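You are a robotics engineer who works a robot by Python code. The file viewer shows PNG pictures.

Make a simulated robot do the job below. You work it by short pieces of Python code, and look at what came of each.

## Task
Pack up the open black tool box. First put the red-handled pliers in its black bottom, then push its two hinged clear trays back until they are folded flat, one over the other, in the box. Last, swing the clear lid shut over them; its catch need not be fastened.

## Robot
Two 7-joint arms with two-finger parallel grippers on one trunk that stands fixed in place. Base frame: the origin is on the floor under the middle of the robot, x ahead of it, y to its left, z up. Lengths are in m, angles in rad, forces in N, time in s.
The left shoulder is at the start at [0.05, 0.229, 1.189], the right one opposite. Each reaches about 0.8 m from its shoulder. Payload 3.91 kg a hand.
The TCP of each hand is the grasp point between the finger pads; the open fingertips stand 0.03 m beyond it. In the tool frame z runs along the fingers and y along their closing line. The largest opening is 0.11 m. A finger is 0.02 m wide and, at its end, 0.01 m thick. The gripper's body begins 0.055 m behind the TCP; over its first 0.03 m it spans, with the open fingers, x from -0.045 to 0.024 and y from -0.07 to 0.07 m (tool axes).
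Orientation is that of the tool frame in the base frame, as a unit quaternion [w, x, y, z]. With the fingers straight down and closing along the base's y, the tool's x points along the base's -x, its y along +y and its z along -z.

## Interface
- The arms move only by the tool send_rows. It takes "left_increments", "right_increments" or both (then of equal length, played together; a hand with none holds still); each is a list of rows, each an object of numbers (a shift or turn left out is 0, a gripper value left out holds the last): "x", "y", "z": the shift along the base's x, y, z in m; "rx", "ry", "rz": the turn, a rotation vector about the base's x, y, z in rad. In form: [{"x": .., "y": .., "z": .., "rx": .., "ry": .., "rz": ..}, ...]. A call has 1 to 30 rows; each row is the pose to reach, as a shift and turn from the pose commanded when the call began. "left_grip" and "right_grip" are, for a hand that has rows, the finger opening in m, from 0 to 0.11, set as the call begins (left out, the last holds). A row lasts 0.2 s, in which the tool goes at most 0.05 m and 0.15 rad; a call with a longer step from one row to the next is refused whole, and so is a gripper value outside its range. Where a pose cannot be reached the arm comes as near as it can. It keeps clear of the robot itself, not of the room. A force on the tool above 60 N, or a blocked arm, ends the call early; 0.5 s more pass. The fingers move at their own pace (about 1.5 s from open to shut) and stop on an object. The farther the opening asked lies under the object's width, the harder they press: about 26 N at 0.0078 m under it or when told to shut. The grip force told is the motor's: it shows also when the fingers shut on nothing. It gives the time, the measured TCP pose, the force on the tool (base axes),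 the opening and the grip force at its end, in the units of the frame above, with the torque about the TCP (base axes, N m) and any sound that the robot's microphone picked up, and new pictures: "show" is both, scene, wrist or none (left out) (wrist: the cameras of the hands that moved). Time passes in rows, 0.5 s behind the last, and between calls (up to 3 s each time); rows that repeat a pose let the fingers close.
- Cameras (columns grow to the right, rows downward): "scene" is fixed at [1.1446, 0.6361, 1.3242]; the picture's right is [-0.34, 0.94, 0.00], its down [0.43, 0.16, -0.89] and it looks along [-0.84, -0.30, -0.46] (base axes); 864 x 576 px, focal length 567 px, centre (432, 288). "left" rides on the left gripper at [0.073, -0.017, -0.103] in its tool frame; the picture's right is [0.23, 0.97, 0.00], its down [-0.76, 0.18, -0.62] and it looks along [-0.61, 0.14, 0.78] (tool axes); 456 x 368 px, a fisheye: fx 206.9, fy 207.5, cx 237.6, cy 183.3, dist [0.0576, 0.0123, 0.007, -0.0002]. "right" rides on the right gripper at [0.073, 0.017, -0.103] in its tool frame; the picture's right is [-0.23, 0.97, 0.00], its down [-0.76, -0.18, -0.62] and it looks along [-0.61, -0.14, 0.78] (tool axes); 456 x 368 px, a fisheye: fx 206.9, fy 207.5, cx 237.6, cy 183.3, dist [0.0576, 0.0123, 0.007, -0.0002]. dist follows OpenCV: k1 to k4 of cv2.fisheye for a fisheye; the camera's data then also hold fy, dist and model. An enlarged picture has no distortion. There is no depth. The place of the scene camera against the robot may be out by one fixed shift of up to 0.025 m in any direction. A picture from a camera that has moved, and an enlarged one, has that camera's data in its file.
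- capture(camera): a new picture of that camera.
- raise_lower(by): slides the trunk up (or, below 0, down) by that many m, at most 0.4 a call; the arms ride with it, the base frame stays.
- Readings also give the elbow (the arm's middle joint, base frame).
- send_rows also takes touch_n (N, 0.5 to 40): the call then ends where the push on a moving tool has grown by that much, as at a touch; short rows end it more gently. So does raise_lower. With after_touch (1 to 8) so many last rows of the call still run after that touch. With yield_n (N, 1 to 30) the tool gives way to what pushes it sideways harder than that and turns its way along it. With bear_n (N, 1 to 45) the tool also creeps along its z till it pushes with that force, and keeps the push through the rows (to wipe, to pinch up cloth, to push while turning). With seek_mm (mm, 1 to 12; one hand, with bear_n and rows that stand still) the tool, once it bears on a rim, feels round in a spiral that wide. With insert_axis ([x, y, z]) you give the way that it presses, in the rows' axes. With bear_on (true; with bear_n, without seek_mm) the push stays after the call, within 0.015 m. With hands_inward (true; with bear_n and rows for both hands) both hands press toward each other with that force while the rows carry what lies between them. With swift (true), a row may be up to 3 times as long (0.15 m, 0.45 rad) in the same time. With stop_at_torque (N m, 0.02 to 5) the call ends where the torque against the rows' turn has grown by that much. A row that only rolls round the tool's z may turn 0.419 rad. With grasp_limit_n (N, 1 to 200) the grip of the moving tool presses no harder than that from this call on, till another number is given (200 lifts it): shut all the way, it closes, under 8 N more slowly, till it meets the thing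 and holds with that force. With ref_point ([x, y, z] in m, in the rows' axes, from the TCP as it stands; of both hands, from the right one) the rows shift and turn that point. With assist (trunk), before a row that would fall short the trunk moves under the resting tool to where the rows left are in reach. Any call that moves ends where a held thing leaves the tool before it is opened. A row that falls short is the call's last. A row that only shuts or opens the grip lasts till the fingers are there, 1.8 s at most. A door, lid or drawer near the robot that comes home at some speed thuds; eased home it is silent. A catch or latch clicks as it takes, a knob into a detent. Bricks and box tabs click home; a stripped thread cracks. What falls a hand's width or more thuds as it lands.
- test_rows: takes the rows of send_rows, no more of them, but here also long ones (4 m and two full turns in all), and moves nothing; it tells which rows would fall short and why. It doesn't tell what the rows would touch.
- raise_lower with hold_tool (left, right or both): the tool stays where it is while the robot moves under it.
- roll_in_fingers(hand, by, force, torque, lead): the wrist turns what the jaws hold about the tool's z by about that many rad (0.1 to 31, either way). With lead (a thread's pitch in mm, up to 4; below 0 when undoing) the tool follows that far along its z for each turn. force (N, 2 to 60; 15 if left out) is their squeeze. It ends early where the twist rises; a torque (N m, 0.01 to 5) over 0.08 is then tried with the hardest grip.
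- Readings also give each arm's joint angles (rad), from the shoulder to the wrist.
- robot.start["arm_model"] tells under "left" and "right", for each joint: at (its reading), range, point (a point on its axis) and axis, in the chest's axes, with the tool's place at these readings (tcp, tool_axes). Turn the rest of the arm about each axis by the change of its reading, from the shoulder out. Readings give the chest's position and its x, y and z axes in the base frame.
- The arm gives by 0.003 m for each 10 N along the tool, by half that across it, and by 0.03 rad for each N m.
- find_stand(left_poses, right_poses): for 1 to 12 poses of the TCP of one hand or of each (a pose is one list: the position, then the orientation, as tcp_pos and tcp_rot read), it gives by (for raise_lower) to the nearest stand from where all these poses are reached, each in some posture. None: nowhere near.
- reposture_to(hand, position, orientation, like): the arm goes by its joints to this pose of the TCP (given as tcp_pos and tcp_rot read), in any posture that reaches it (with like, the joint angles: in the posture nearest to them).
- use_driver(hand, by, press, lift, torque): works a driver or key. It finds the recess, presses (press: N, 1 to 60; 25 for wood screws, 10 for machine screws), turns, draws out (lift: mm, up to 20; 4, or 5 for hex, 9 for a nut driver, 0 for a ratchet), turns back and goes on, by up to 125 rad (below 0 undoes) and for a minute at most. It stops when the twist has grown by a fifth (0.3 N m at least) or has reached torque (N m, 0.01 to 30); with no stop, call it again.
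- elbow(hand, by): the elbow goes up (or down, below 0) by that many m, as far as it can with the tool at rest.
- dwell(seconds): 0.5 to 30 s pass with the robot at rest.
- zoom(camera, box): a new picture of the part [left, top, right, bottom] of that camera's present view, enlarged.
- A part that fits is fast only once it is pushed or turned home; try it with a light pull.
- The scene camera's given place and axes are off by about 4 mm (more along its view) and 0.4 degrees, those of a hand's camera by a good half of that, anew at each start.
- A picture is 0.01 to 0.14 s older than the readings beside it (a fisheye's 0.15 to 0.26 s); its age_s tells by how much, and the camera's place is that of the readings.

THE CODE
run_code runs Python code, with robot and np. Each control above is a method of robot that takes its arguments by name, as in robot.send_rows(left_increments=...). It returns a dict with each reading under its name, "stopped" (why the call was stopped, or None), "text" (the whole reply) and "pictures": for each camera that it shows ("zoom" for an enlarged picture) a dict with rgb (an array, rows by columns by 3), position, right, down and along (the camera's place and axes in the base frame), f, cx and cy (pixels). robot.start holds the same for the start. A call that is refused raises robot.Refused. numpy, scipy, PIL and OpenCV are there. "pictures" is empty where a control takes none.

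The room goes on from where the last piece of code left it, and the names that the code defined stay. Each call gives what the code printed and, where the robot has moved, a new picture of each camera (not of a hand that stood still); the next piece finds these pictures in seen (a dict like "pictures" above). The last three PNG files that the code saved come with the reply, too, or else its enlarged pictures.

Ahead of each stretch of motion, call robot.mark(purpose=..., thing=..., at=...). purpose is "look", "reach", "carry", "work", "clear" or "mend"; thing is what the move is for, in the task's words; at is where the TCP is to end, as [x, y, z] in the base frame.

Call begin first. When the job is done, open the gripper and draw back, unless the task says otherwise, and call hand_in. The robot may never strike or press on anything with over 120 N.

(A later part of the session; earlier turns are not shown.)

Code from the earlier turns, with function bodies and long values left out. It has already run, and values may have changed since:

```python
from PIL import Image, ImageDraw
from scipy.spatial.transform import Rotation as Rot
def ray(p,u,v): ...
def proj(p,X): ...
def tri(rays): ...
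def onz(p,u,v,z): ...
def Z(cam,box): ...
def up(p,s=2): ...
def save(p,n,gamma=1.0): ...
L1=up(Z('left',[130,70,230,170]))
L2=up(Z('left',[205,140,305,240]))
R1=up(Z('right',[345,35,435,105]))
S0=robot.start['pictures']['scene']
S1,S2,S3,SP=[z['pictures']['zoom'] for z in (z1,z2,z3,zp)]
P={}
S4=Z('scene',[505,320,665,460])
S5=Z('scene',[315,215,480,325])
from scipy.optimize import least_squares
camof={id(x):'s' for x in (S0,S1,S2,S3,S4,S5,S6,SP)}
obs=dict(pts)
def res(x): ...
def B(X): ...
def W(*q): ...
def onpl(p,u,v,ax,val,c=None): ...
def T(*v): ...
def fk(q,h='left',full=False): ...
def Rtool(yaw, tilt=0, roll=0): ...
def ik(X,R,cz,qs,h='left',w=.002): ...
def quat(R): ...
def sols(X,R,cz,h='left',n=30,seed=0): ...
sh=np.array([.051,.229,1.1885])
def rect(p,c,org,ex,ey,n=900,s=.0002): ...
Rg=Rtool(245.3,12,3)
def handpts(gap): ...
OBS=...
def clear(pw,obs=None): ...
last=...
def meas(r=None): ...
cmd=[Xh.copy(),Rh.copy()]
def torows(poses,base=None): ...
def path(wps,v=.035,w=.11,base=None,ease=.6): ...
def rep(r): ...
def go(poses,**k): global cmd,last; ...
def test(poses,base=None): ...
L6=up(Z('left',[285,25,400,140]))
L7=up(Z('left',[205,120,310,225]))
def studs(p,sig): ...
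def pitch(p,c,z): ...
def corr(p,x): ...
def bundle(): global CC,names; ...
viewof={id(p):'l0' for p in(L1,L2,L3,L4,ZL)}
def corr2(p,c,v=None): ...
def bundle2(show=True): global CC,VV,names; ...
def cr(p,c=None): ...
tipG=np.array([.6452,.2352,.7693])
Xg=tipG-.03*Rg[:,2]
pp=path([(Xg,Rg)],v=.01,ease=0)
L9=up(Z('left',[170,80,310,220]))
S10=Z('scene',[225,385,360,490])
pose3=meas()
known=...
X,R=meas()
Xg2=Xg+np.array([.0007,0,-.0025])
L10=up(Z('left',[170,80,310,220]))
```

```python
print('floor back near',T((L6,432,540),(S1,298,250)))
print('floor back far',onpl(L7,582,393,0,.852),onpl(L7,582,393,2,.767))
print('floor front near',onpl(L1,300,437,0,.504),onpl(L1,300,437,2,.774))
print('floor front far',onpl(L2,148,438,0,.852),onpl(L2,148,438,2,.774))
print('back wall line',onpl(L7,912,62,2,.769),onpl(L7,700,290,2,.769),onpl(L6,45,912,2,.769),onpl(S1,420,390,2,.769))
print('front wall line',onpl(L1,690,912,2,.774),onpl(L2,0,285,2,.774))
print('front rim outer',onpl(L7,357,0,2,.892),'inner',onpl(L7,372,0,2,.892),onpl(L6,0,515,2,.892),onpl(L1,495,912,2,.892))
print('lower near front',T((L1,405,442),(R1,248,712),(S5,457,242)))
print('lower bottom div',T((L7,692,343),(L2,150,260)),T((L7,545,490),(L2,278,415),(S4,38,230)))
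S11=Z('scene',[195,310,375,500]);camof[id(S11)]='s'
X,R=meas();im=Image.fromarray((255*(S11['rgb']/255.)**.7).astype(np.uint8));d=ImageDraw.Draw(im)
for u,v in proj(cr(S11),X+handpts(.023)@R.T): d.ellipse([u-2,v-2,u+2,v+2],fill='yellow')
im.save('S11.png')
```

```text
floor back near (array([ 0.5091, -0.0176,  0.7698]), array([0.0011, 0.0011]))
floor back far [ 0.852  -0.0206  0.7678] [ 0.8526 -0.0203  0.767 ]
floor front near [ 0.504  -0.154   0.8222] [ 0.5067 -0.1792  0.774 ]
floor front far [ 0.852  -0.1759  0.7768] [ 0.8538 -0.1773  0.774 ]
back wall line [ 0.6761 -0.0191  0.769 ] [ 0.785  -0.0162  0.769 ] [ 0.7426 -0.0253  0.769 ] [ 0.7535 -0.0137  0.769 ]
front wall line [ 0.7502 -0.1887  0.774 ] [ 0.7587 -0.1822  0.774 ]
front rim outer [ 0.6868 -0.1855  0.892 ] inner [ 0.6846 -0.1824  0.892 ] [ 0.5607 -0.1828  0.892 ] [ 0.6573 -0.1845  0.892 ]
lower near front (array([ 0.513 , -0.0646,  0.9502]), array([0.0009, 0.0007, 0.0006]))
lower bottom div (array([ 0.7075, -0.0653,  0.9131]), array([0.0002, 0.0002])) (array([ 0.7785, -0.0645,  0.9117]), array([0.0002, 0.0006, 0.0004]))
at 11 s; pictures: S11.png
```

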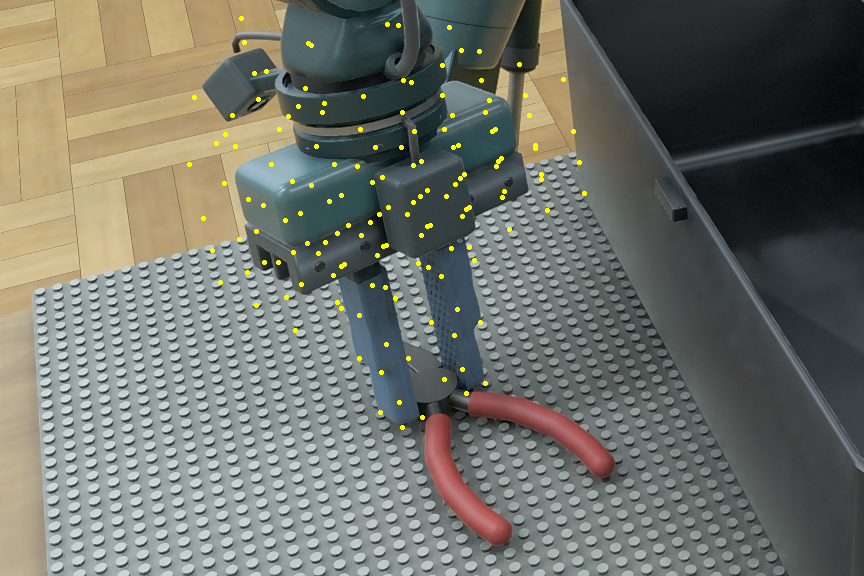

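```python
def boxpts(lo,hi,st=.008):
    g=np.stack(np.meshgrid(*[np.linspace(a,b,max(2,int(abs(b-a)/st)+1)) for a,b in zip(lo,hi)]),-1).reshape(-1,3);return g
def handpts(gap):
    p=[boxpts([-.021,-.06,-.1],[.024,.06,-.057]),boxpts([-.045,-.02,-.097],[-.02,.02,-.057]),boxpts([.062,-.033,-.135],[.1,-.003,-.096])]
    for s in(-1,1):p+=[boxpts([-.01,s*gap/2,.005],[.01,s*(gap/2+.01),.029]),boxpts([-.01,s*gap/2,-.057],[.01,s*(gap/2+.015),.005])]
    p.append(np.array([[r*np.cos(t),r*np.sin(t),z] for z,r in((-.1,.037),(-.115,.037),(-.13,.037),(-.16,.045),(-.19,.05)) for t in np.linspace(0,6.28,17)]))
    return np.vstack(p)
def plpts(pitch=12):
    e=np.array([-np.cos(np.radians(pitch)),0,np.sin(np.radians(pitch))]);n=np.array([e[2],0,-e[0]]);o=np.array([-.003,0,.027])
    return np.array([o+e*l+np.array([0,s*w,0])+n*h for l,w in((-.047,.005),(-.02,.013),(.017,.013),(.035,.025),(.05,.03),(.065,.033),(.08,.035),(.093,.035),(.1,.03)) for s in(-1,1) for h in(-.005,.005)])
OBS['front']=(np.array([.494,-.186,.77]),np.array([.862,-.180,.893]))
def TP(a,b,z,yaw,tilt=0,roll=0):
    R=Rtool(yaw,tilt,roll);return W(a,b,z)-.028*R[:,2],R
wp1=[TP(.621,-.288,.83,245.3,12,3),TP(.62,-.26,.935,245.3,11,3),TP(.62,-.20,.96,246,9,2),TP(.62,-.155,.935,247,7,0)]
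pp=path(wp1,v=.03)
for X,R in pp: print(B(X).round(3),clear(X+handpts(.023)@R.T),clear(X+plpts()@R.T),clear(X+plpts(25)@R.T))
wp2=[TP(.62,-.151,.89,250,6),TP(.62,-.136,.86,280,5),TP(.62,-.125,.83,308,5),TP(.62,-.123,.79,313,5)]
p2=path(wp2,v=.02,base=wp1[-1]);print()
for X,R in p2: print(B(X).round(3),clear(X+handpts(.023)@R.T),clear(X+plpts()@R.T))
test(pp[1::2]+p2)
```

```text
[ 0.617 -0.291  0.808] ('front', 0.043) ('front', 0.039) ('front', 0.041)
[ 0.616 -0.29   0.825] ('front', 0.042) ('front', 0.038) ('front', 0.04)
[ 0.615 -0.289  0.846] ('front', 0.042) ('front', 0.037) ('front', 0.039)
[ 0.615 -0.288  0.87 ] ('front', 0.052) ('front', 0.035) ('front', 0.037)
[ 0.614 -0.283  0.899] ('front', 0.069) ('front', 0.031) ('front', 0.033)
[ 0.614 -0.276  0.929] ('front', 0.066) ('front', 0.024) ('front', 0.025)
[ 0.615 -0.266  0.954] ('front', 0.065) ('front', 0.031) ('front', 0.018)
[ 0.615 -0.251  0.971] ('front', 0.065) ('front', 0.043) ('front', 0.021)
[ 0.615 -0.224  0.983] ('front', 0.063) ('front', 0.056) ('front', 0.036)
[ 0.616 -0.199  0.988] ('front', 0.064) ('front', 0.059) ('front', 0.038)
[ 0.616 -0.181  0.982] ('front', 0.059) ('lower', 0.046) ('front', 0.031)
[ 0.617 -0.166  0.972] ('front', 0.049) ('lower', 0.031) ('front', 0.025)
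[ 0.617 -0.156  0.963] ('front', 0.04) ('lower', 0.02) ('lower', 0.021)

[ 0.617 -0.156  0.954] ('front', 0.031) ('lower', 0.019)
[ 0.617 -0.155  0.942] ('front', 0.019) ('lower', 0.018)
[ 0.617 -0.154  0.929] ('front', 0.007) ('front', 0.011)
[ 0.617 -0.152  0.918] ('front', 0.005) ('front', 0.006)
[ 0.618 -0.15   0.911] ('front', 0.007) ('front', 0.006)
[ 0.618 -0.148  0.905] ('front', 0.008) ('front', 0.006)
[ 0.618 -0.145  0.9  ] ('front', 0.009) ('front', 0.005)
[ 0.618 -0.142  0.895] ('front', 0.013) ('front', 0.005)
[ 0.619 -0.139  0.89 ] ('front', 0.017) ('front', 0.005)
[ 0.619 -0.136  0.884] ('front', 0.021) ('front', 0.005)
[ 0.619 -0.134  0.879] ('lower', 0.023) ('front', 0.006)
[ 0.619 -0.131  0.873] ('lower', 0.021) ('back', 0.004)
[ 0.62  -0.129  0.867] ('lower', 0.02) ('back', 0.003)
[ 0.62  -0.128  0.86 ] ('lower', 0.019) ('back', 0.002)
[ 0.62  -0.127  0.851] ('lower', 0.019) ('back', 0.002)
[ 0.62  -0.126  0.839] ('lower', 0.019) ('back', 0.002)
[ 0.62  -0.126  0.827] ('lower', 0.02) ('back', 0.002)
[ 0.62  -0.125  0.818] ('front', 0.018) ('back', 0.002)
every row is in reach
at 11 s; pictures: scene
```

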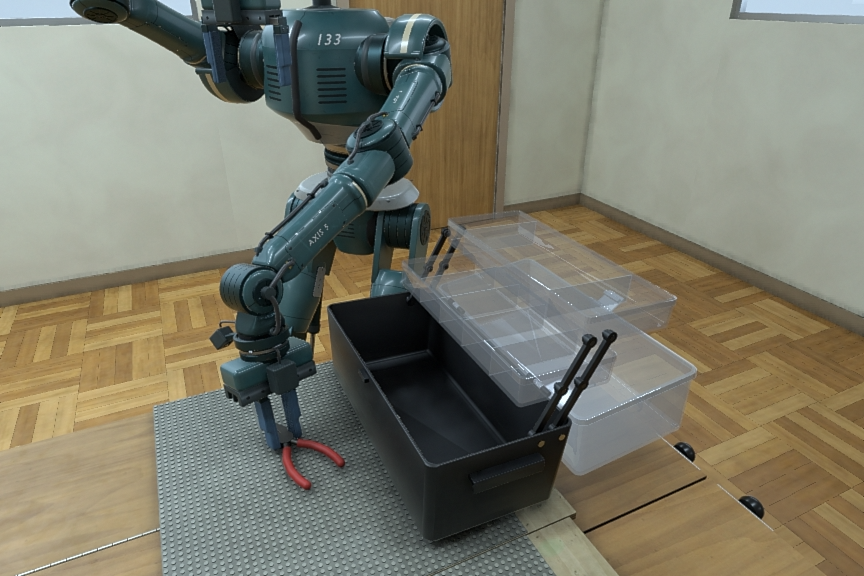

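```python
final=TP(.62,-.125,.78,313,5)
robot.mark(purpose='carry',thing='red-handled pliers',at=final[0].tolist())
r=go(path([TP(.621,-.289,.83,245.3,12,3),TP(.62,-.265,.945,245.3,11,3)],v=.028,ease=.9))
S12=Z('scene',[200,230,420,400]);camof[id(S12)]='s'
def overlay(p,pts,n,g=.7):
    im=Image.fromarray((255*(p['rgb']/255.)**g).astype(np.uint8));d=ImageDraw.Draw(im)
    for u,v in proj(cr(p),pts): d.ellipse([u-2,v-2,u+2,v+2],fill='yellow')
    im.save(n)
X,R=meas();overlay(S12,X+plpts()@R.T,'S12.png')
```

```text
time: 13.0
left_tcp_pos: [0.6213, 0.2471, 0.9711]
left_tcp_rot: [0.097, -0.535, 0.839, 0.029]
left_contact_force: [0.0, 0.0, -2.8]
left_wrist_torque: [-0.06, 0.02, 0.0]
left_finger_gap: 0.0226
left_gripper_force: 26.3
left_joint angles: [1.653, 0.478, -1.859, 1.052, 1.555, -1.363, 1.721]
left_elbow: [0.3368, 0.3513, 1.2101]
left joints allow a turn about the tool's z of: [4.712, -1.222]
chest position: [0.0007, -0.0001, 1.1905]
B [ 0.6141 -0.2646  0.9711] stopped None
err [-0.0009  0.0003 -0.0013] [ 0.0011 -0.0047  0.0004]
at 13 s; pictures: scene, left, S12.png
```

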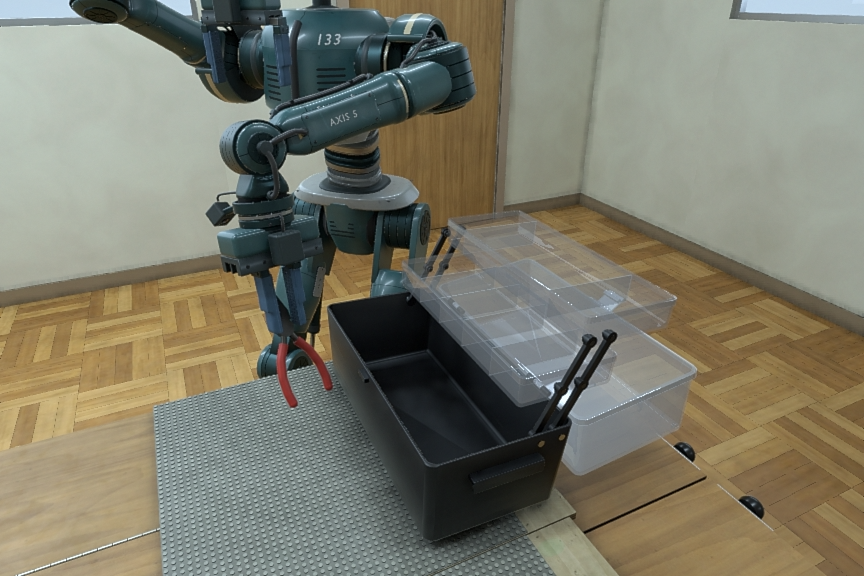

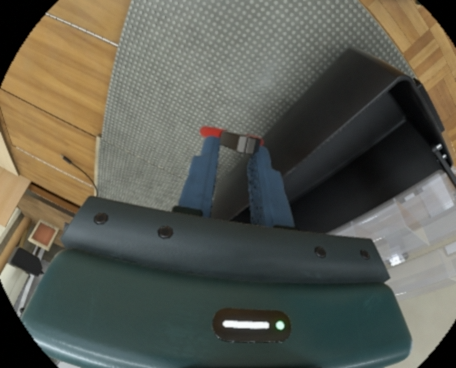

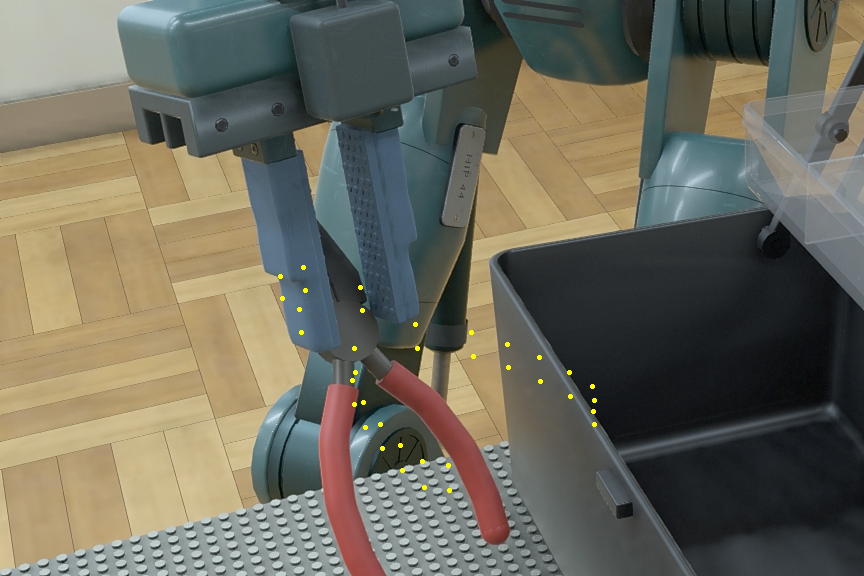

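```python
z=robot.zoom(camera='scene',box=[225,290,375,420]);print(z['text']);S13=z['pictures']['zoom'];camof[id(S13)]='s'
X,R=meas();overlay(S13,X+plpts(60)@R.T,'S13.png')
L11=up(Z('left',[190,105,285,200]));camof[id(L11)]='l';overlay(L11,X+plpts(60)@R.T,'L11.png')
```

```text
4.43 times; it has an f, cx and cy of its own
at 13 s; pictures: S13.png, L11.png
```

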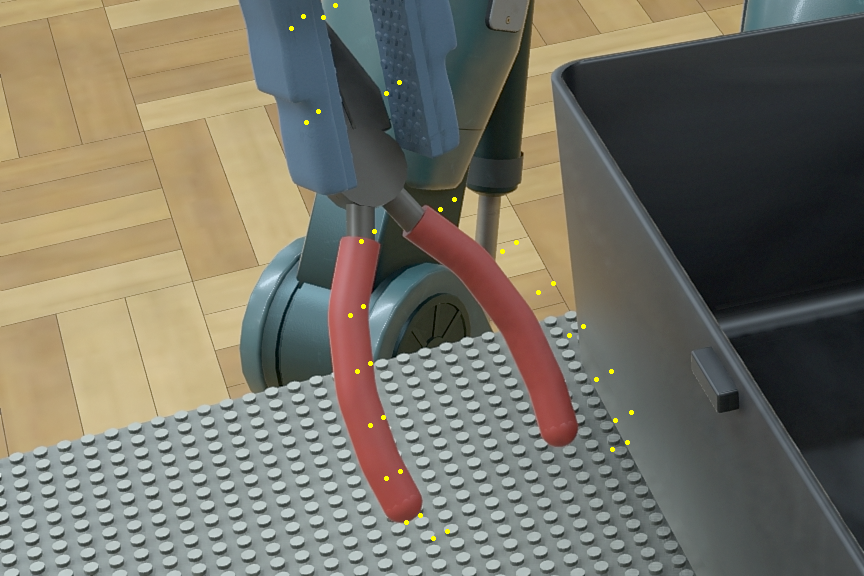

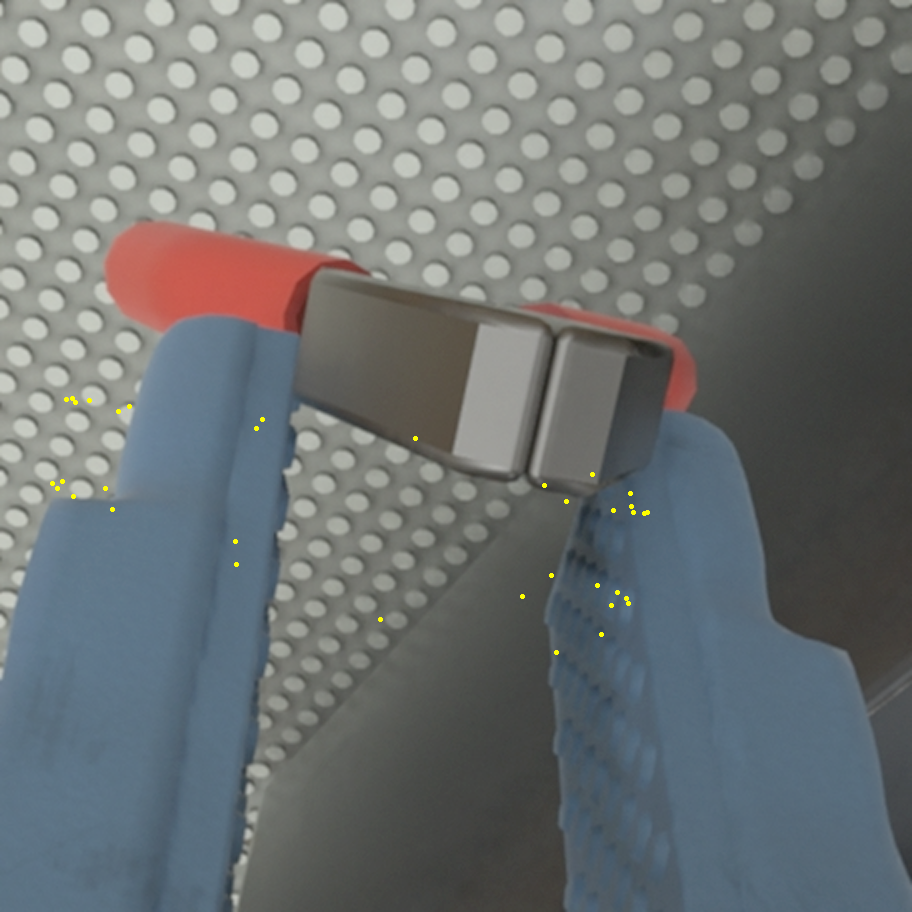

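```python
X,R=meas()
# pliers model: l toward handles, w along tool +y, h up
PM={'piv':[0,0,.005],'h1':[.021,-.009,0],'h2':[.021,.009,0],'e1':[.093,-.026,0],'e2':[.093,.026,0],'tipT':[-.046,0,.003],'tipB':[-.046,0,-.005],'n2':[-.007,.0115,.005],'s1T':[-.018,-.013,.005],'s1B':[-.018,-.013,-.005],'s2B':[-.018,.013,-.005]}
def plpose(x):
    e=np.array([-1.,0,0]);Rp=Rot.from_rotvec(x[3:6]).as_matrix()@np.stack([e,[0,1,0],[0,0,-1]],1);return x[:3],Rp
ob=[(S13,'piv',374,167),(S13,'h1',360,240),(S13,'h2',417,221),(S13,'e1',403,504),(S13,'e2',559,429),(S13,'n2',391,126),(L11,'tipT',526,480),(L11,'tipB',556,330),(L11,'s1T',297,400),(L11,'s1B',316,272),(L11,'s2B',672,352)]
def fitpl(ob,X,R,x0=None):
    def f(x):
        o,Rp=plpose(x);r=[]
        for p,n,u,v in ob:
            oo,d=ray(cr(p),u,v);r+=list(np.cross(X+R@(o+Rp@PM[n])-oo,d))
        return np.array(r)*1000
    s=least_squares(f,np.array([0,0,.03,0,1.,0]) if x0 is None else x0);print(s.x,np.degrees(s.x[3:]),np.abs(s.fun).max());return s.x
xp=fitpl(ob,X,R);o,Rp=plpose(xp)
for n in PM: t=o+Rp@PM[n];print(n,t,B(X+R@t))
for p,u,v in((S12,494,530),(S13,559,429)):print(proj(S0,sum(ray(p,u,v))))
```

```text
[ 0.0104  0.0011  0.0298 -0.0229  1.1812  0.0115] [-1.3097 67.676   0.6592] 1.354936774389831
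piv [0.0058 0.0009 0.0279] [ 0.614  -0.2653  0.9426]
h1 [ 0.0026 -0.0079  0.0493] [ 0.6242 -0.2722  0.9227]
h2 [0.0022 0.0101 0.0491] [ 0.6184 -0.2551  0.922 ]
e1 [-0.0244 -0.0247  0.1161] [ 0.6681 -0.2778  0.8634]
e2 [-0.0255  0.0273  0.1155] [ 0.6515 -0.2285  0.8614]
tipT [ 0.0251  0.0008 -0.0139] [ 0.5879 -0.2726  0.9798]
tipB [ 0.0325  0.001  -0.0109] [ 0.5816 -0.2749  0.9754]
n2 [0.0082 0.0124 0.0213] [ 0.6066 -0.2554  0.948 ]
s1T [ 0.0129 -0.0121  0.0114] [ 0.6086 -0.2802  0.9581]
s1B [ 0.0221 -0.0119  0.0152] [ 0.6007 -0.2831  0.9526]
s2B [0.0216 0.0141 0.0149] [ 0.5924 -0.2585  0.9515]
[[328.2848 386.4867]]
[[328.6514 386.8892]]
at 13 s; pictures: none, as the robot has not moved
```

```python
PL=np.array([[l,s*w,h] for l,w in((-.047,.004),(-.02,.013),(.017,.013),(.035,.022),(.05,.028),(.065,.031),(.08,.032),(.093,.032)) for s in(-1,1) for h in(-.0055,.0055)]+[[.099,s*.026,0] for s in(-1,1)])
cpt=np.array([.01,0,.018])
def plpts2(dp=0):
    t=o+PL@Rp.T;return cpt+(t-cpt)@Rot.from_euler('y',dp,degrees=True).as_matrix().T
OBS['floor']=(np.array([.494,-.186,.70]),np.array([.862,0,.772]))
wp=[TP(.617,-.255,1.0,248,0,2),TP(.612,-.20,1.022,262,-4,1),TP(.612,-.135,1.0,283,-3,0),TP(.612,-.118,.95,301,-1,0),TP(.612,-.108,.885,315,2,0)]
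pp=path(wp,v=.035,w=.12,ease=.7);pr=cmd
for X,R in pp:
    print(B(X).round(3),round(np.linalg.norm(X-pr[0]),3),round(Rot.from_matrix(R@pr[1].T).magnitude(),3),clear(X+handpts(.023)@R.T),clear(X+plpts2()@R.T),clear(X+plpts2(12)@R.T));pr=(X,R)
test(pp)
```

```text
[ 0.615 -0.265  0.986] 0.013 0.046 ('front', 0.085) ('front', 0.036) ('front', 0.044)
[ 0.615 -0.262  1.004] 0.019 0.066 ('front', 0.098) ('front', 0.035) ('front', 0.043)
[ 0.616 -0.257  1.023] 0.019 0.069 ('front', 0.111) ('front', 0.035) ('front', 0.04)
[ 0.617 -0.246  1.035] 0.017 0.062 ('front', 0.118) ('front', 0.035) ('front', 0.037)
[ 0.615 -0.222  1.046] 0.026 0.107 ('front', 0.123) ('front', 0.03) ('front', 0.03)
[ 0.613 -0.197  1.05 ] 0.026 0.118 ('front', 0.127) ('front', 0.037) ('front', 0.03)
[ 0.613 -0.173  1.047] 0.024 0.112 ('lower', 0.107) ('front', 0.031) ('front', 0.028)
[ 0.613 -0.15   1.039] 0.024 0.117 ('lower', 0.085) ('front', 0.033) ('front', 0.022)
[ 0.613 -0.135  1.029] 0.019 0.117 ('lower', 0.068) ('lower', 0.029) ('front', 0.026)
[ 0.613 -0.127  1.016] 0.015 0.114 ('lower', 0.055) ('lower', 0.023) ('front', 0.033)
[ 0.612 -0.122  0.998] 0.018 0.108 ('lower', 0.043) ('lower', 0.024) ('front', 0.04)
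[ 0.612 -0.118  0.979] 0.019 0.099 ('lower', 0.037) ('lower', 0.028) ('lower', 0.043)
[ 0.612 -0.114  0.96 ] 0.02 0.088 ('lower', 0.034) ('lower', 0.034) ('lower', 0.045)
[ 0.612 -0.112  0.94 ] 0.019 0.074 ('lower', 0.033) ('lower', 0.041) ('floor', 0.041)
[ 0.612 -0.11   0.924] 0.016 0.057 ('lower', 0.03) ('floor', 0.031) ('floor', 0.025)
[ 0.612 -0.109  0.913] 0.011 0.037 ('lower', 0.019) ('floor', 0.02) ('floor', 0.014)
every row is in reach
at 13 s; pictures: scene
```

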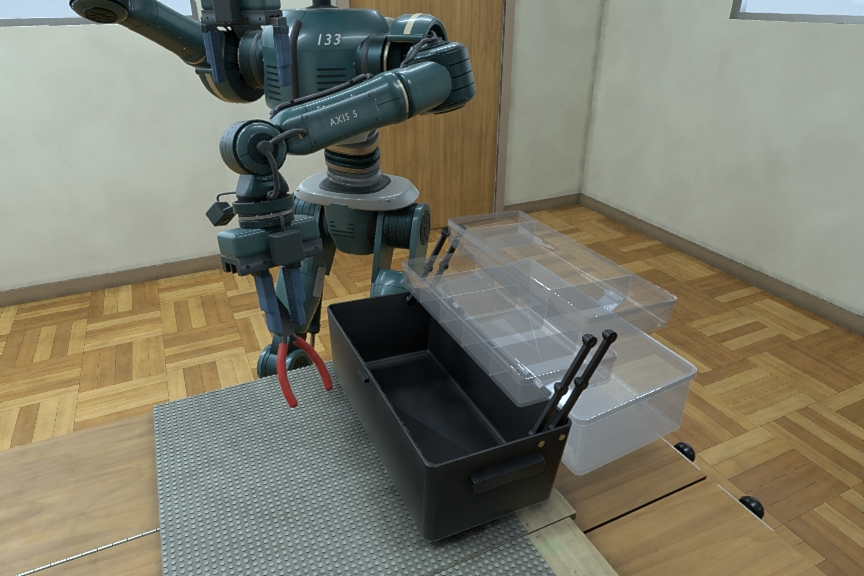

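```python
robot.mark(purpose='carry',thing='red-handled pliers',at=TP(.612,-.127,.78,315,6)[0].tolist())
r=go(pp)
S14=Z('scene',[325,280,505,430]);camof[id(S14)]='s'
X,R=meas();overlay(S14,X+plpts2()@R.T,'S14.png',.6)
L12=up(Z('left',[150,50,320,220]));camof[id(L12)]='l';overlay(L12,X+plpts2()@R.T,'L12.png',.6)
```

```text
time: 16.7
left_tcp_pos: [0.5083, 0.354, 0.9124]
left_tcp_rot: [-0.005, 0.924, -0.383, -0.016]
left_contact_force: [0.3, -0.1, -1.8]
left_wrist_torque: [0.0, -0.01, 0.01]
left_finger_gap: 0.0226
left_gripper_force: 26.2
left_joint angles: [1.606, 0.932, -1.899, 1.431, 1.627, -1.309, 2.843]
left_elbow: [0.2508, 0.4674, 1.1905]
left joints allow a turn about the tool's z of: [5.76, -0.175]
chest position: [0.0006, 0.0003, 1.1871]
B [ 0.6097 -0.1091  0.9124] stopped None
err [-0.0015 -0.0017 -0.0006] [-0.0032  0.0011 -0.0004]
at 17 s; pictures: scene, left, S14.png, L12.png
```

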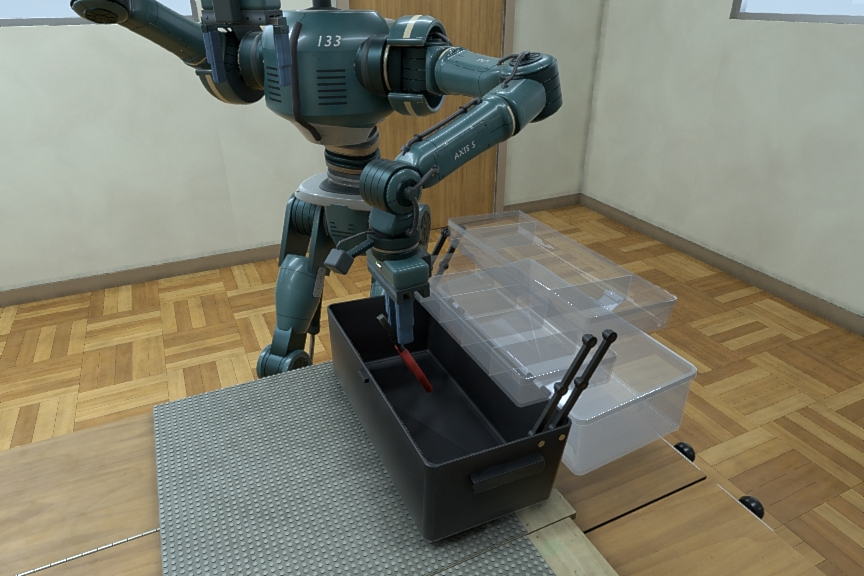

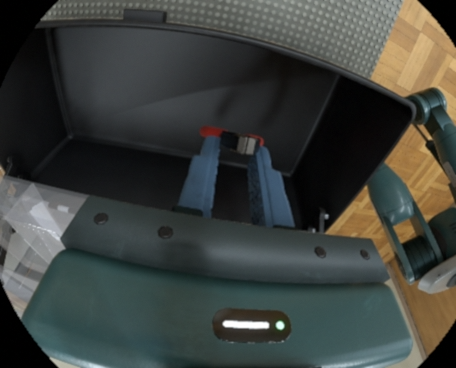

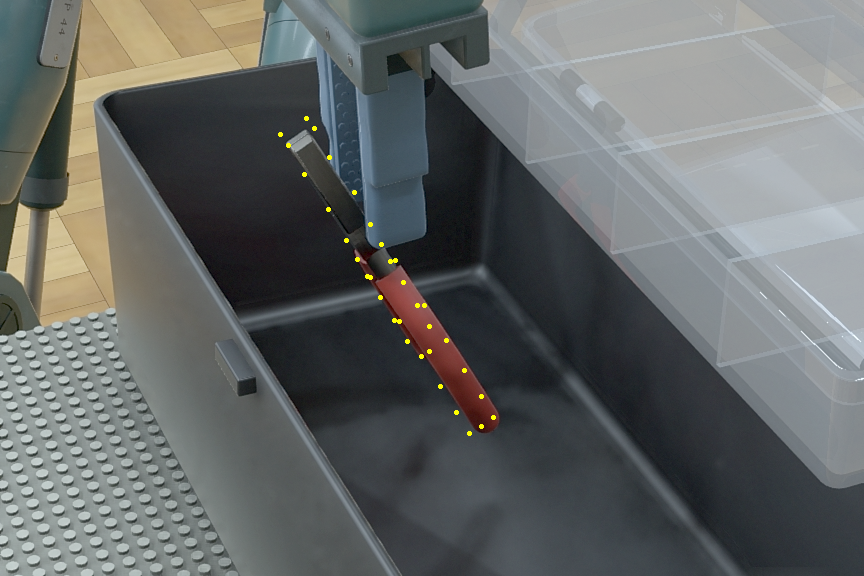

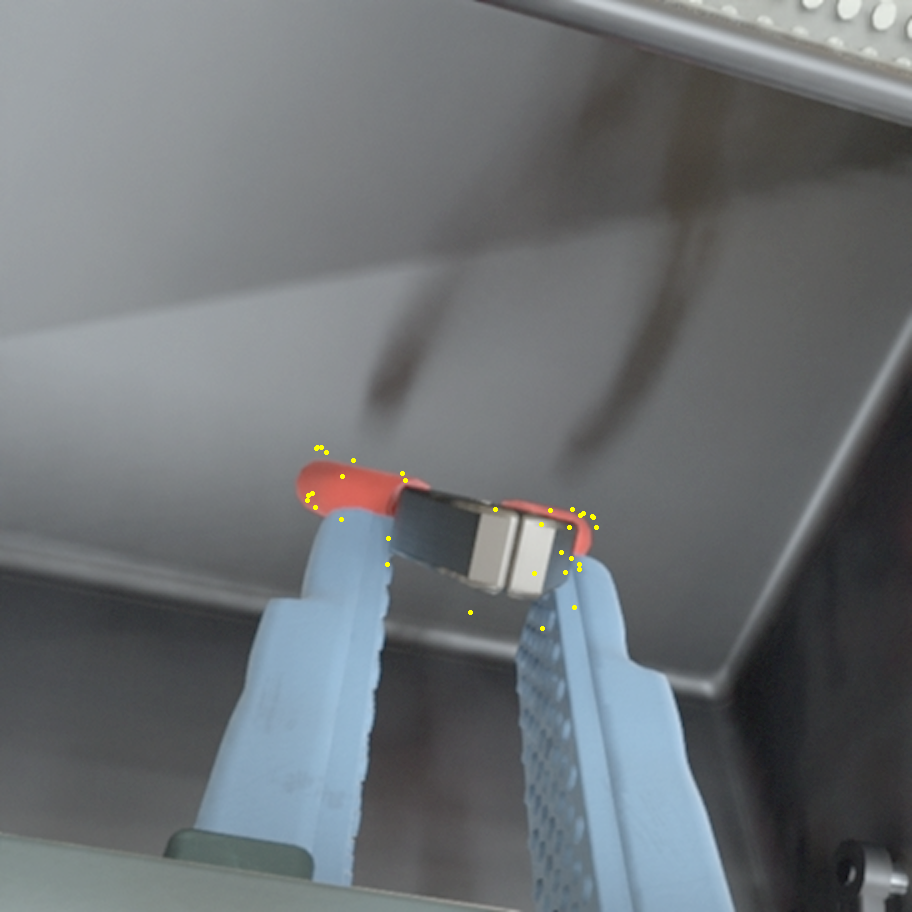

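```python
def CP(a,b,z,yaw,tilt):
    R=Rtool(yaw,tilt);return W(a,b,z)-R@cpt,R
wp=[CP(.612,-.111,.864,315,12),CP(.612,-.129,.847,315,11),CP(.612,-.136,.835,315,9.5),CP(.612,-.137,.81,315,7),CP(.612,-.137,.7845,315,5)]
pp=path(wp,v=.01,w=.06,ease=0);qq=np.array(last['left_joint angles'])
def armclear(q,cz=1.188,obs=None):
    ps=fk(q,full=True)[2]+[0,0,cz];t=np.linspace(0,1,20)[:,None]
    return clear(np.vstack([ps[3]+t*(ps[5]-ps[3]),ps[1]+t*(ps[3]-ps[1])]),obs)
for X,R in pp:
    qq,e=ik(X,R,1.188,qq)
    print(B(X).round(3),clear(X+handpts(.023)@R.T),armclear(qq),qq.round(2))
test(pp)
```

```text
[ 0.612 -0.106  0.902] ('lower', 0.012) ('upper', 0.126) [ 1.59  0.88 -1.93  1.38  1.62 -1.36  2.85]
[ 0.612 -0.105  0.892] ('lower', 0.006) ('upper', 0.122) [ 1.58  0.83 -1.95  1.33  1.61 -1.39  2.85]
[ 0.612 -0.105  0.884] ('lower', 0.006) ('upper', 0.118) [ 1.56  0.81 -1.95  1.31  1.61 -1.39  2.85]
[ 0.612 -0.11   0.876] ('lower', 0.011) ('upper', 0.115) [ 1.55  0.79 -1.95  1.28  1.61 -1.38  2.85]
[ 0.612 -0.119  0.87 ] ('lower', 0.02) ('upper', 0.113) [ 1.53  0.76 -1.95  1.25  1.61 -1.36  2.85]
[ 0.612 -0.126  0.862] ('lower', 0.026) ('upper', 0.109) [ 1.51  0.75 -1.94  1.22  1.61 -1.34  2.84]
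[ 0.612 -0.129  0.853] ('front', 0.022) ('upper', 0.104) [ 1.49  0.74 -1.94  1.21  1.61 -1.31  2.84]
[ 0.612 -0.129  0.843] ('front', 0.019) ('upper', 0.096) [ 1.47  0.74 -1.94  1.21  1.61 -1.27  2.83]
[ 0.612 -0.129  0.833] ('front', 0.019) ('upper', 0.089) [ 1.45  0.74 -1.94  1.2   1.61 -1.24  2.83]
[ 0.612 -0.129  0.823] ('front', 0.019) ('upper', 0.082) [ 1.43  0.74 -1.94  1.19  1.61 -1.21  2.82]
[ 0.612 -0.129  0.813] ('floor', 0.011) ('upper', 0.075) [ 1.41  0.74 -1.93  1.18  1.61 -1.18  2.81]
[ 0.612 -0.129  0.803] ('floor', 0.002) ('upper', 0.068) [ 1.38  0.74 -1.93  1.16  1.6  -1.15  2.81]
every row is in reach
at 17 s; pictures: scene
```

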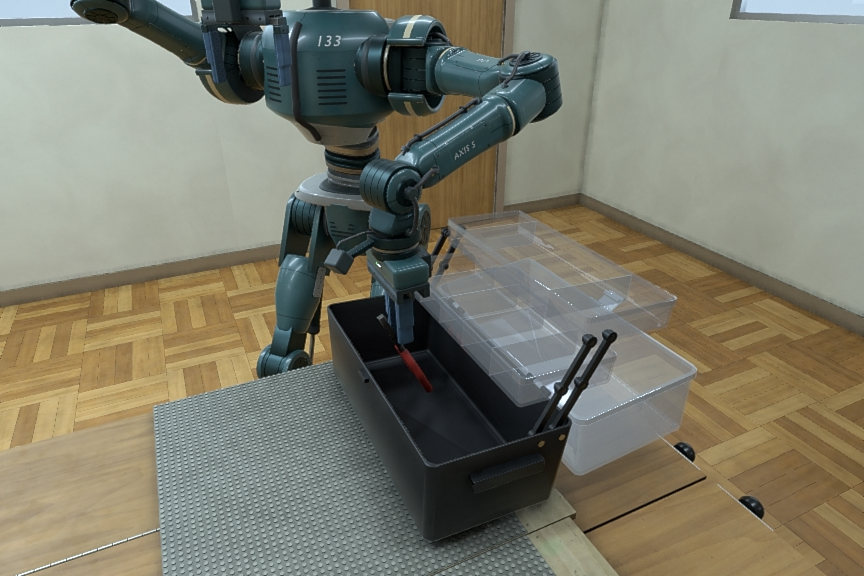

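```python
robot.mark(purpose='carry',thing='red-handled pliers',at=pp[-1][0].tolist())
r=go(pp,touch_n=7)
S14=Z('scene',[325,290,505,440]);camof[id(S14)]='s';save(S14,'S14.png',.6)
L12=up(Z('left',[150,50,320,220]));camof[id(L12)]='l';save(L12,'L12.png',.6)
```

```text
time: 21.9
left_tcp_pos: [0.5236, 0.3412, 0.8034]
left_tcp_rot: [-0.02, 0.924, -0.381, -0.04]
left_contact_force: [-1.3, 0.9, 3.2]
left_wrist_torque: [0.03, 0.06, 0.01]
left_finger_gap: 0.0225
left_gripper_force: 26.0
left_joint angles: [1.375, 0.737, -1.918, 1.162, 1.59, -1.155, 2.813]
left_elbow: [0.2841, 0.4233, 1.139]
left joints allow a turn about the tool's z of: [5.76, -0.175]
chest position: [0.0002, 0.0013, 1.189]
B [ 0.6115 -0.129   0.8034] stopped None
err [-0.0001 -0.0006  0.0001] [ 0.0059 -0.0032  0.0029]
at 22 s; pictures: scene, left, S14.png, L12.png
```

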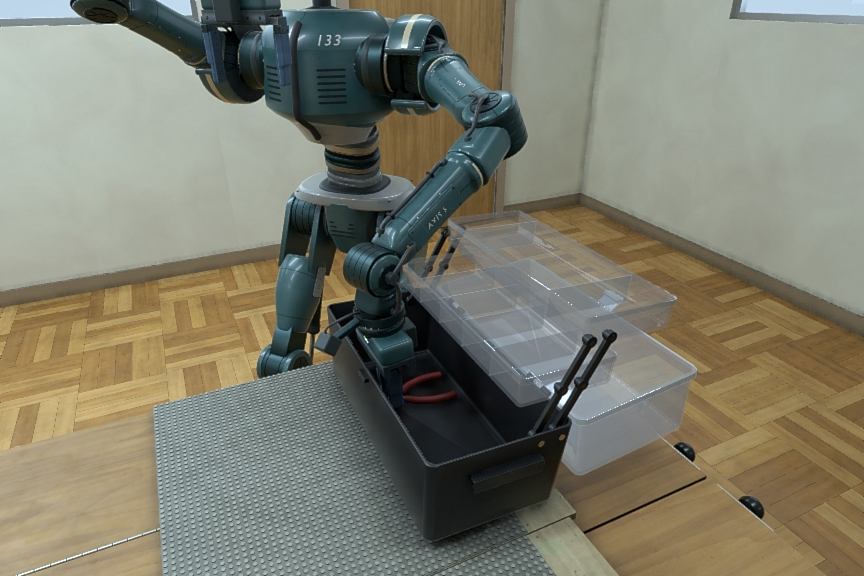

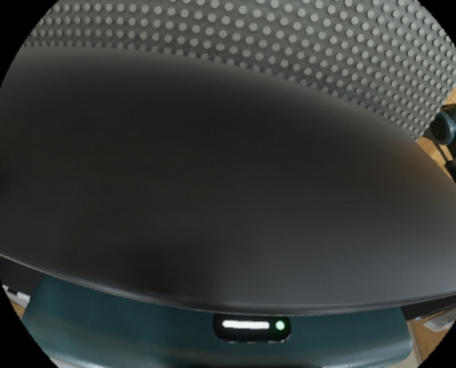

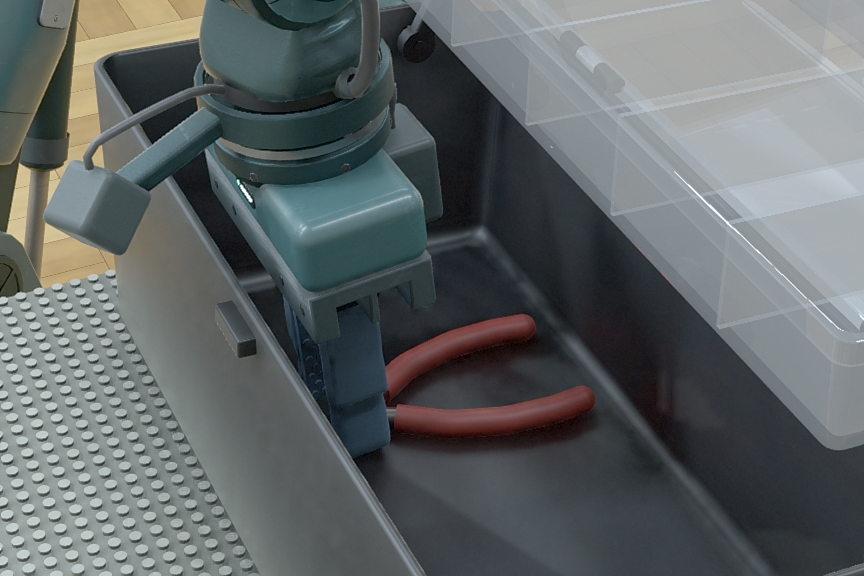

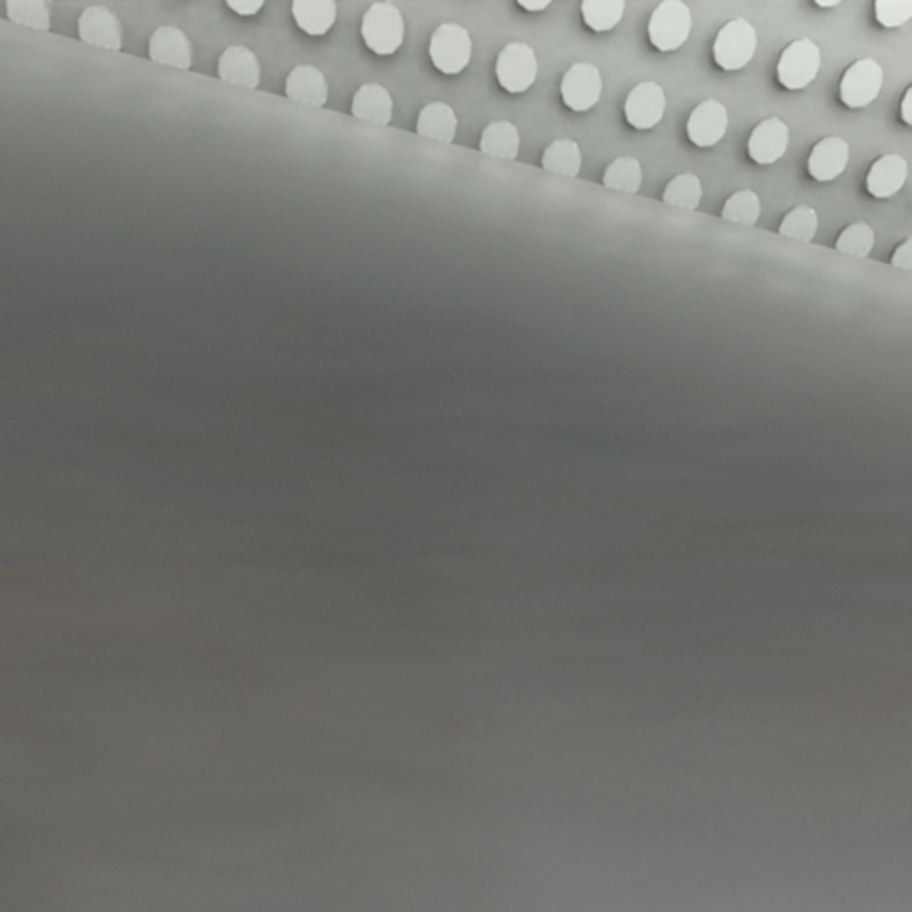

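```python
Lk=.1237
def wall(th,b0=.141,z0=.999):
    t=np.radians(th);return b0+Lk*(np.sin(t)-np.sin(np.radians(30.2))),z0+Lk*(np.cos(t)-np.cos(np.radians(30.2)))
wpo=[TP(.612,-.126,.81,315,5),TP(.614,-.124,.90,312,3),TP(.625,-.11,1.0,292,0),TP(.65,-.02,1.055,262,0),TP(.672,.10,1.055,233,0),TP(.678,.141,1.03,225,0)]
pp=path(wpo,v=.036,w=.12,ease=.6)
print(len(pp),[clear(X+handpts(.04)@R.T) for X,R in pp])
tr=[TP(.678,wall(t)[0],wall(t)[1]-.02,225,0) for t in(30,10,-10,-30,-47)]
def latch(th,r=.207,h=(0,.886)):
    t=np.radians(th);return h[0]+r*np.cos(t),h[1]+r*np.sin(t)
for yaw,tl in((135,-1),(315,1)):
    ld=[TP(.678,0,1.03,225,0),TP(.678,.15,1.0,(225+2*yaw)/3,0)]+[TP(.678,latch(t)[0],latch(t)[1]-.008,yaw,tl*10*t/180,-tl*5*t/180) for t in(5,30,60,90,120,150,179)]
    print(yaw,np.linalg.norm(ld[-1][0]-.19*ld[-1][1][:,2]-sh));test(wpo+tr+ld)
```

```text
22 [('floor', 0.014), ('front', 0.022), ('lower', 0.022), ('lower', 0.02), ('lower', 0.021), ('lower', 0.041), ('lower', 0.041), ('lower', 0.037), ('lower', 0.05), ('lower', 0.062), ('upper', 0.072), ('upper', 0.058), ('upper', 0.049), ('upper', 0.047), ('upper', 0.047), ('upper', 0.047), ('upper', 0.047), ('upper', 0.047), ('upper', 0.047), ('upper', 0.042), ('upper', 0.031), ('upper', 0.023)]
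135 0.6282518874844314
left hand would fall short: row 14, 15, 16, 17, 20 (row 14: joint 7 at its end (1 is at the shoulder); short by 0.048 m and 2.339 rad; no clear posture reaches the last pose from here; it does with the tool turned by [0.367, -0.367, -0.087] rad about the base axes; with assist the robot looks for a place from which the rows are in reach)
315 0.6282518874844314
left hand would fall short: row 20 (row 20: the arm is stretched; short by 0.053 m and 0.017 rad; no clear posture reaches the last pose from here; it does with the tool turned by [0.367, -0.367, -0.087] rad about the base axes; with assist the robot looks for a place from which the rows are in reach)
at 22 s; pictures: scene
```

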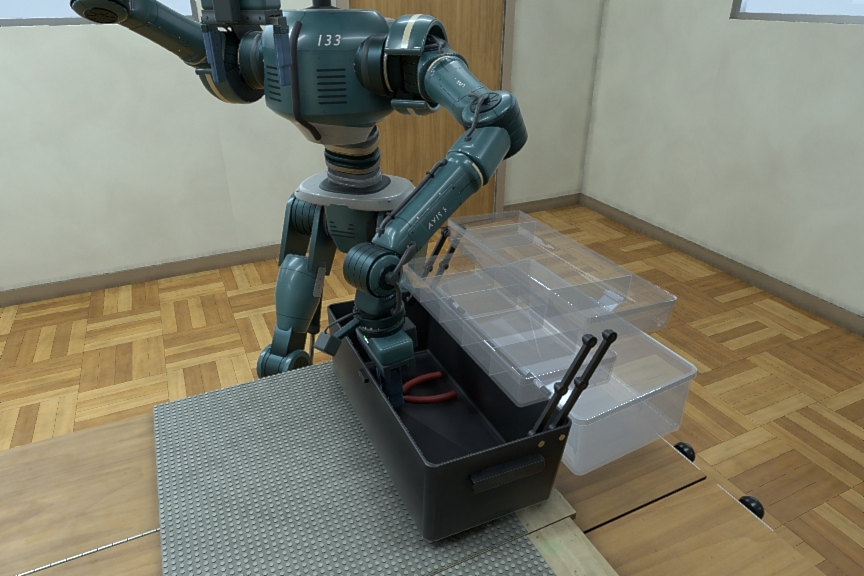

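```python
def torows(poses,base=None):
    X0,R0=base or cmd;rows=[];prev=np.zeros(3)
    for X,R in poses:
        d=X-X0;rv=Rot.from_matrix(R@R0.T).as_rotvec();n=np.linalg.norm(rv)
        if n>1:
            alt=rv*(1-2*np.pi/n)
            if np.linalg.norm(alt-prev)<np.linalg.norm(rv-prev):rv=alt
        prev=rv;rows.append({k:float(v) for k,v in zip(('x','y','z','rx','ry','rz'),[*d,*rv])})
    return rows
for yaw,tl in((135,-1),(315,1)):
    ld=[TP(.678,0,1.03,225,0),TP(.678,.15,1.0,(225+2*yaw)/3,0)]+[TP(.678,latch(t)[0],latch(t)[1]-.008,yaw,tl*(4 if yaw==135 else 10)*t/180,tl*8*t/180) for t in(5,30,60,90,120,150,179)]
    print(yaw,np.linalg.norm(ld[-1][0]-.19*ld[-1][1][:,2]-sh));test(wpo+tr+ld)
robot.mark(purpose='clear',thing='red-handled pliers',at=wpo[2][0].tolist())
r=go([tuple(cmd)],left_grip=.042)
assert r['left_finger_gap']>.035
robot.mark(purpose='reach',thing='hinged clear trays',at=tr[0][0].tolist())
r=go(pp)
S14=Z('scene',[320,280,580,550]);camof[id(S14)]='s';save(S14,'S14.png',.6)
L13=up(Z('left',[140,50,330,230]));camof[id(L13)]='l';save(L13,'L13.png',1)
S15=Z('scene',[500,190,700,330]);camof[id(S15)]='s';save(S15,'S15.png',1)
```

```text
135 0.5759335760097188
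every row is in reach
315 0.5901023272682426
every row is in reach
time: 22.7
left_tcp_pos: [0.5239, 0.3417, 0.8039]
left_tcp_rot: [-0.02, 0.924, -0.381, -0.04]
left_contact_force: [1.0, 0.5, 0.5]
left_mean force: [-0.01, 0.25, 1.21]
left_wrist_torque: [0.0, 0.0, -0.03]
left_finger_gap: 0.0415
left_gripper_force: 0.1
left_joint angles: [1.375, 0.735, -1.918, 1.161, 1.59, -1.155, 2.813]
left_elbow: [0.2899, 0.422, 1.1344]
left joints allow a turn about the tool's z of: [5.76, -0.175]
chest position: [0.0004, 0.0014, 1.1889]
B [ 0.6121 -0.1288  0.8039] stopped None
err [ 0.0002 -0.0001  0.0006] [ 0.0059 -0.0032  0.0029]
time: 27.5
left_tcp_pos: [0.3793, 0.5786, 1.0583]
left_tcp_rot: [0.002, -0.382, 0.924, 0.0]
left_contact_force: [-0.3, -0.4, -0.8]
left_wrist_torque: [-0.02, 0.01, -0.02]
left_finger_gap: 0.0417
left_gripper_force: 0.1
left_joint angles: [1.92, 1.517, -1.749, 1.447, 1.569, -1.738, 0.71]
left_elbow: [0.0854, 0.538, 1.1958]
left joints allow a turn about the tool's z of: [3.665, -2.269]
chest position: [0.0004, 0.0014, 1.1885]
B [0.6773 0.1409 1.0583] stopped None
err [-0.0004 -0.0005  0.0003] [ 0.0015 -0.0037 -0.0014]
at 28 s; pictures: scene, left, S14.png, L13.png, S15.png
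```

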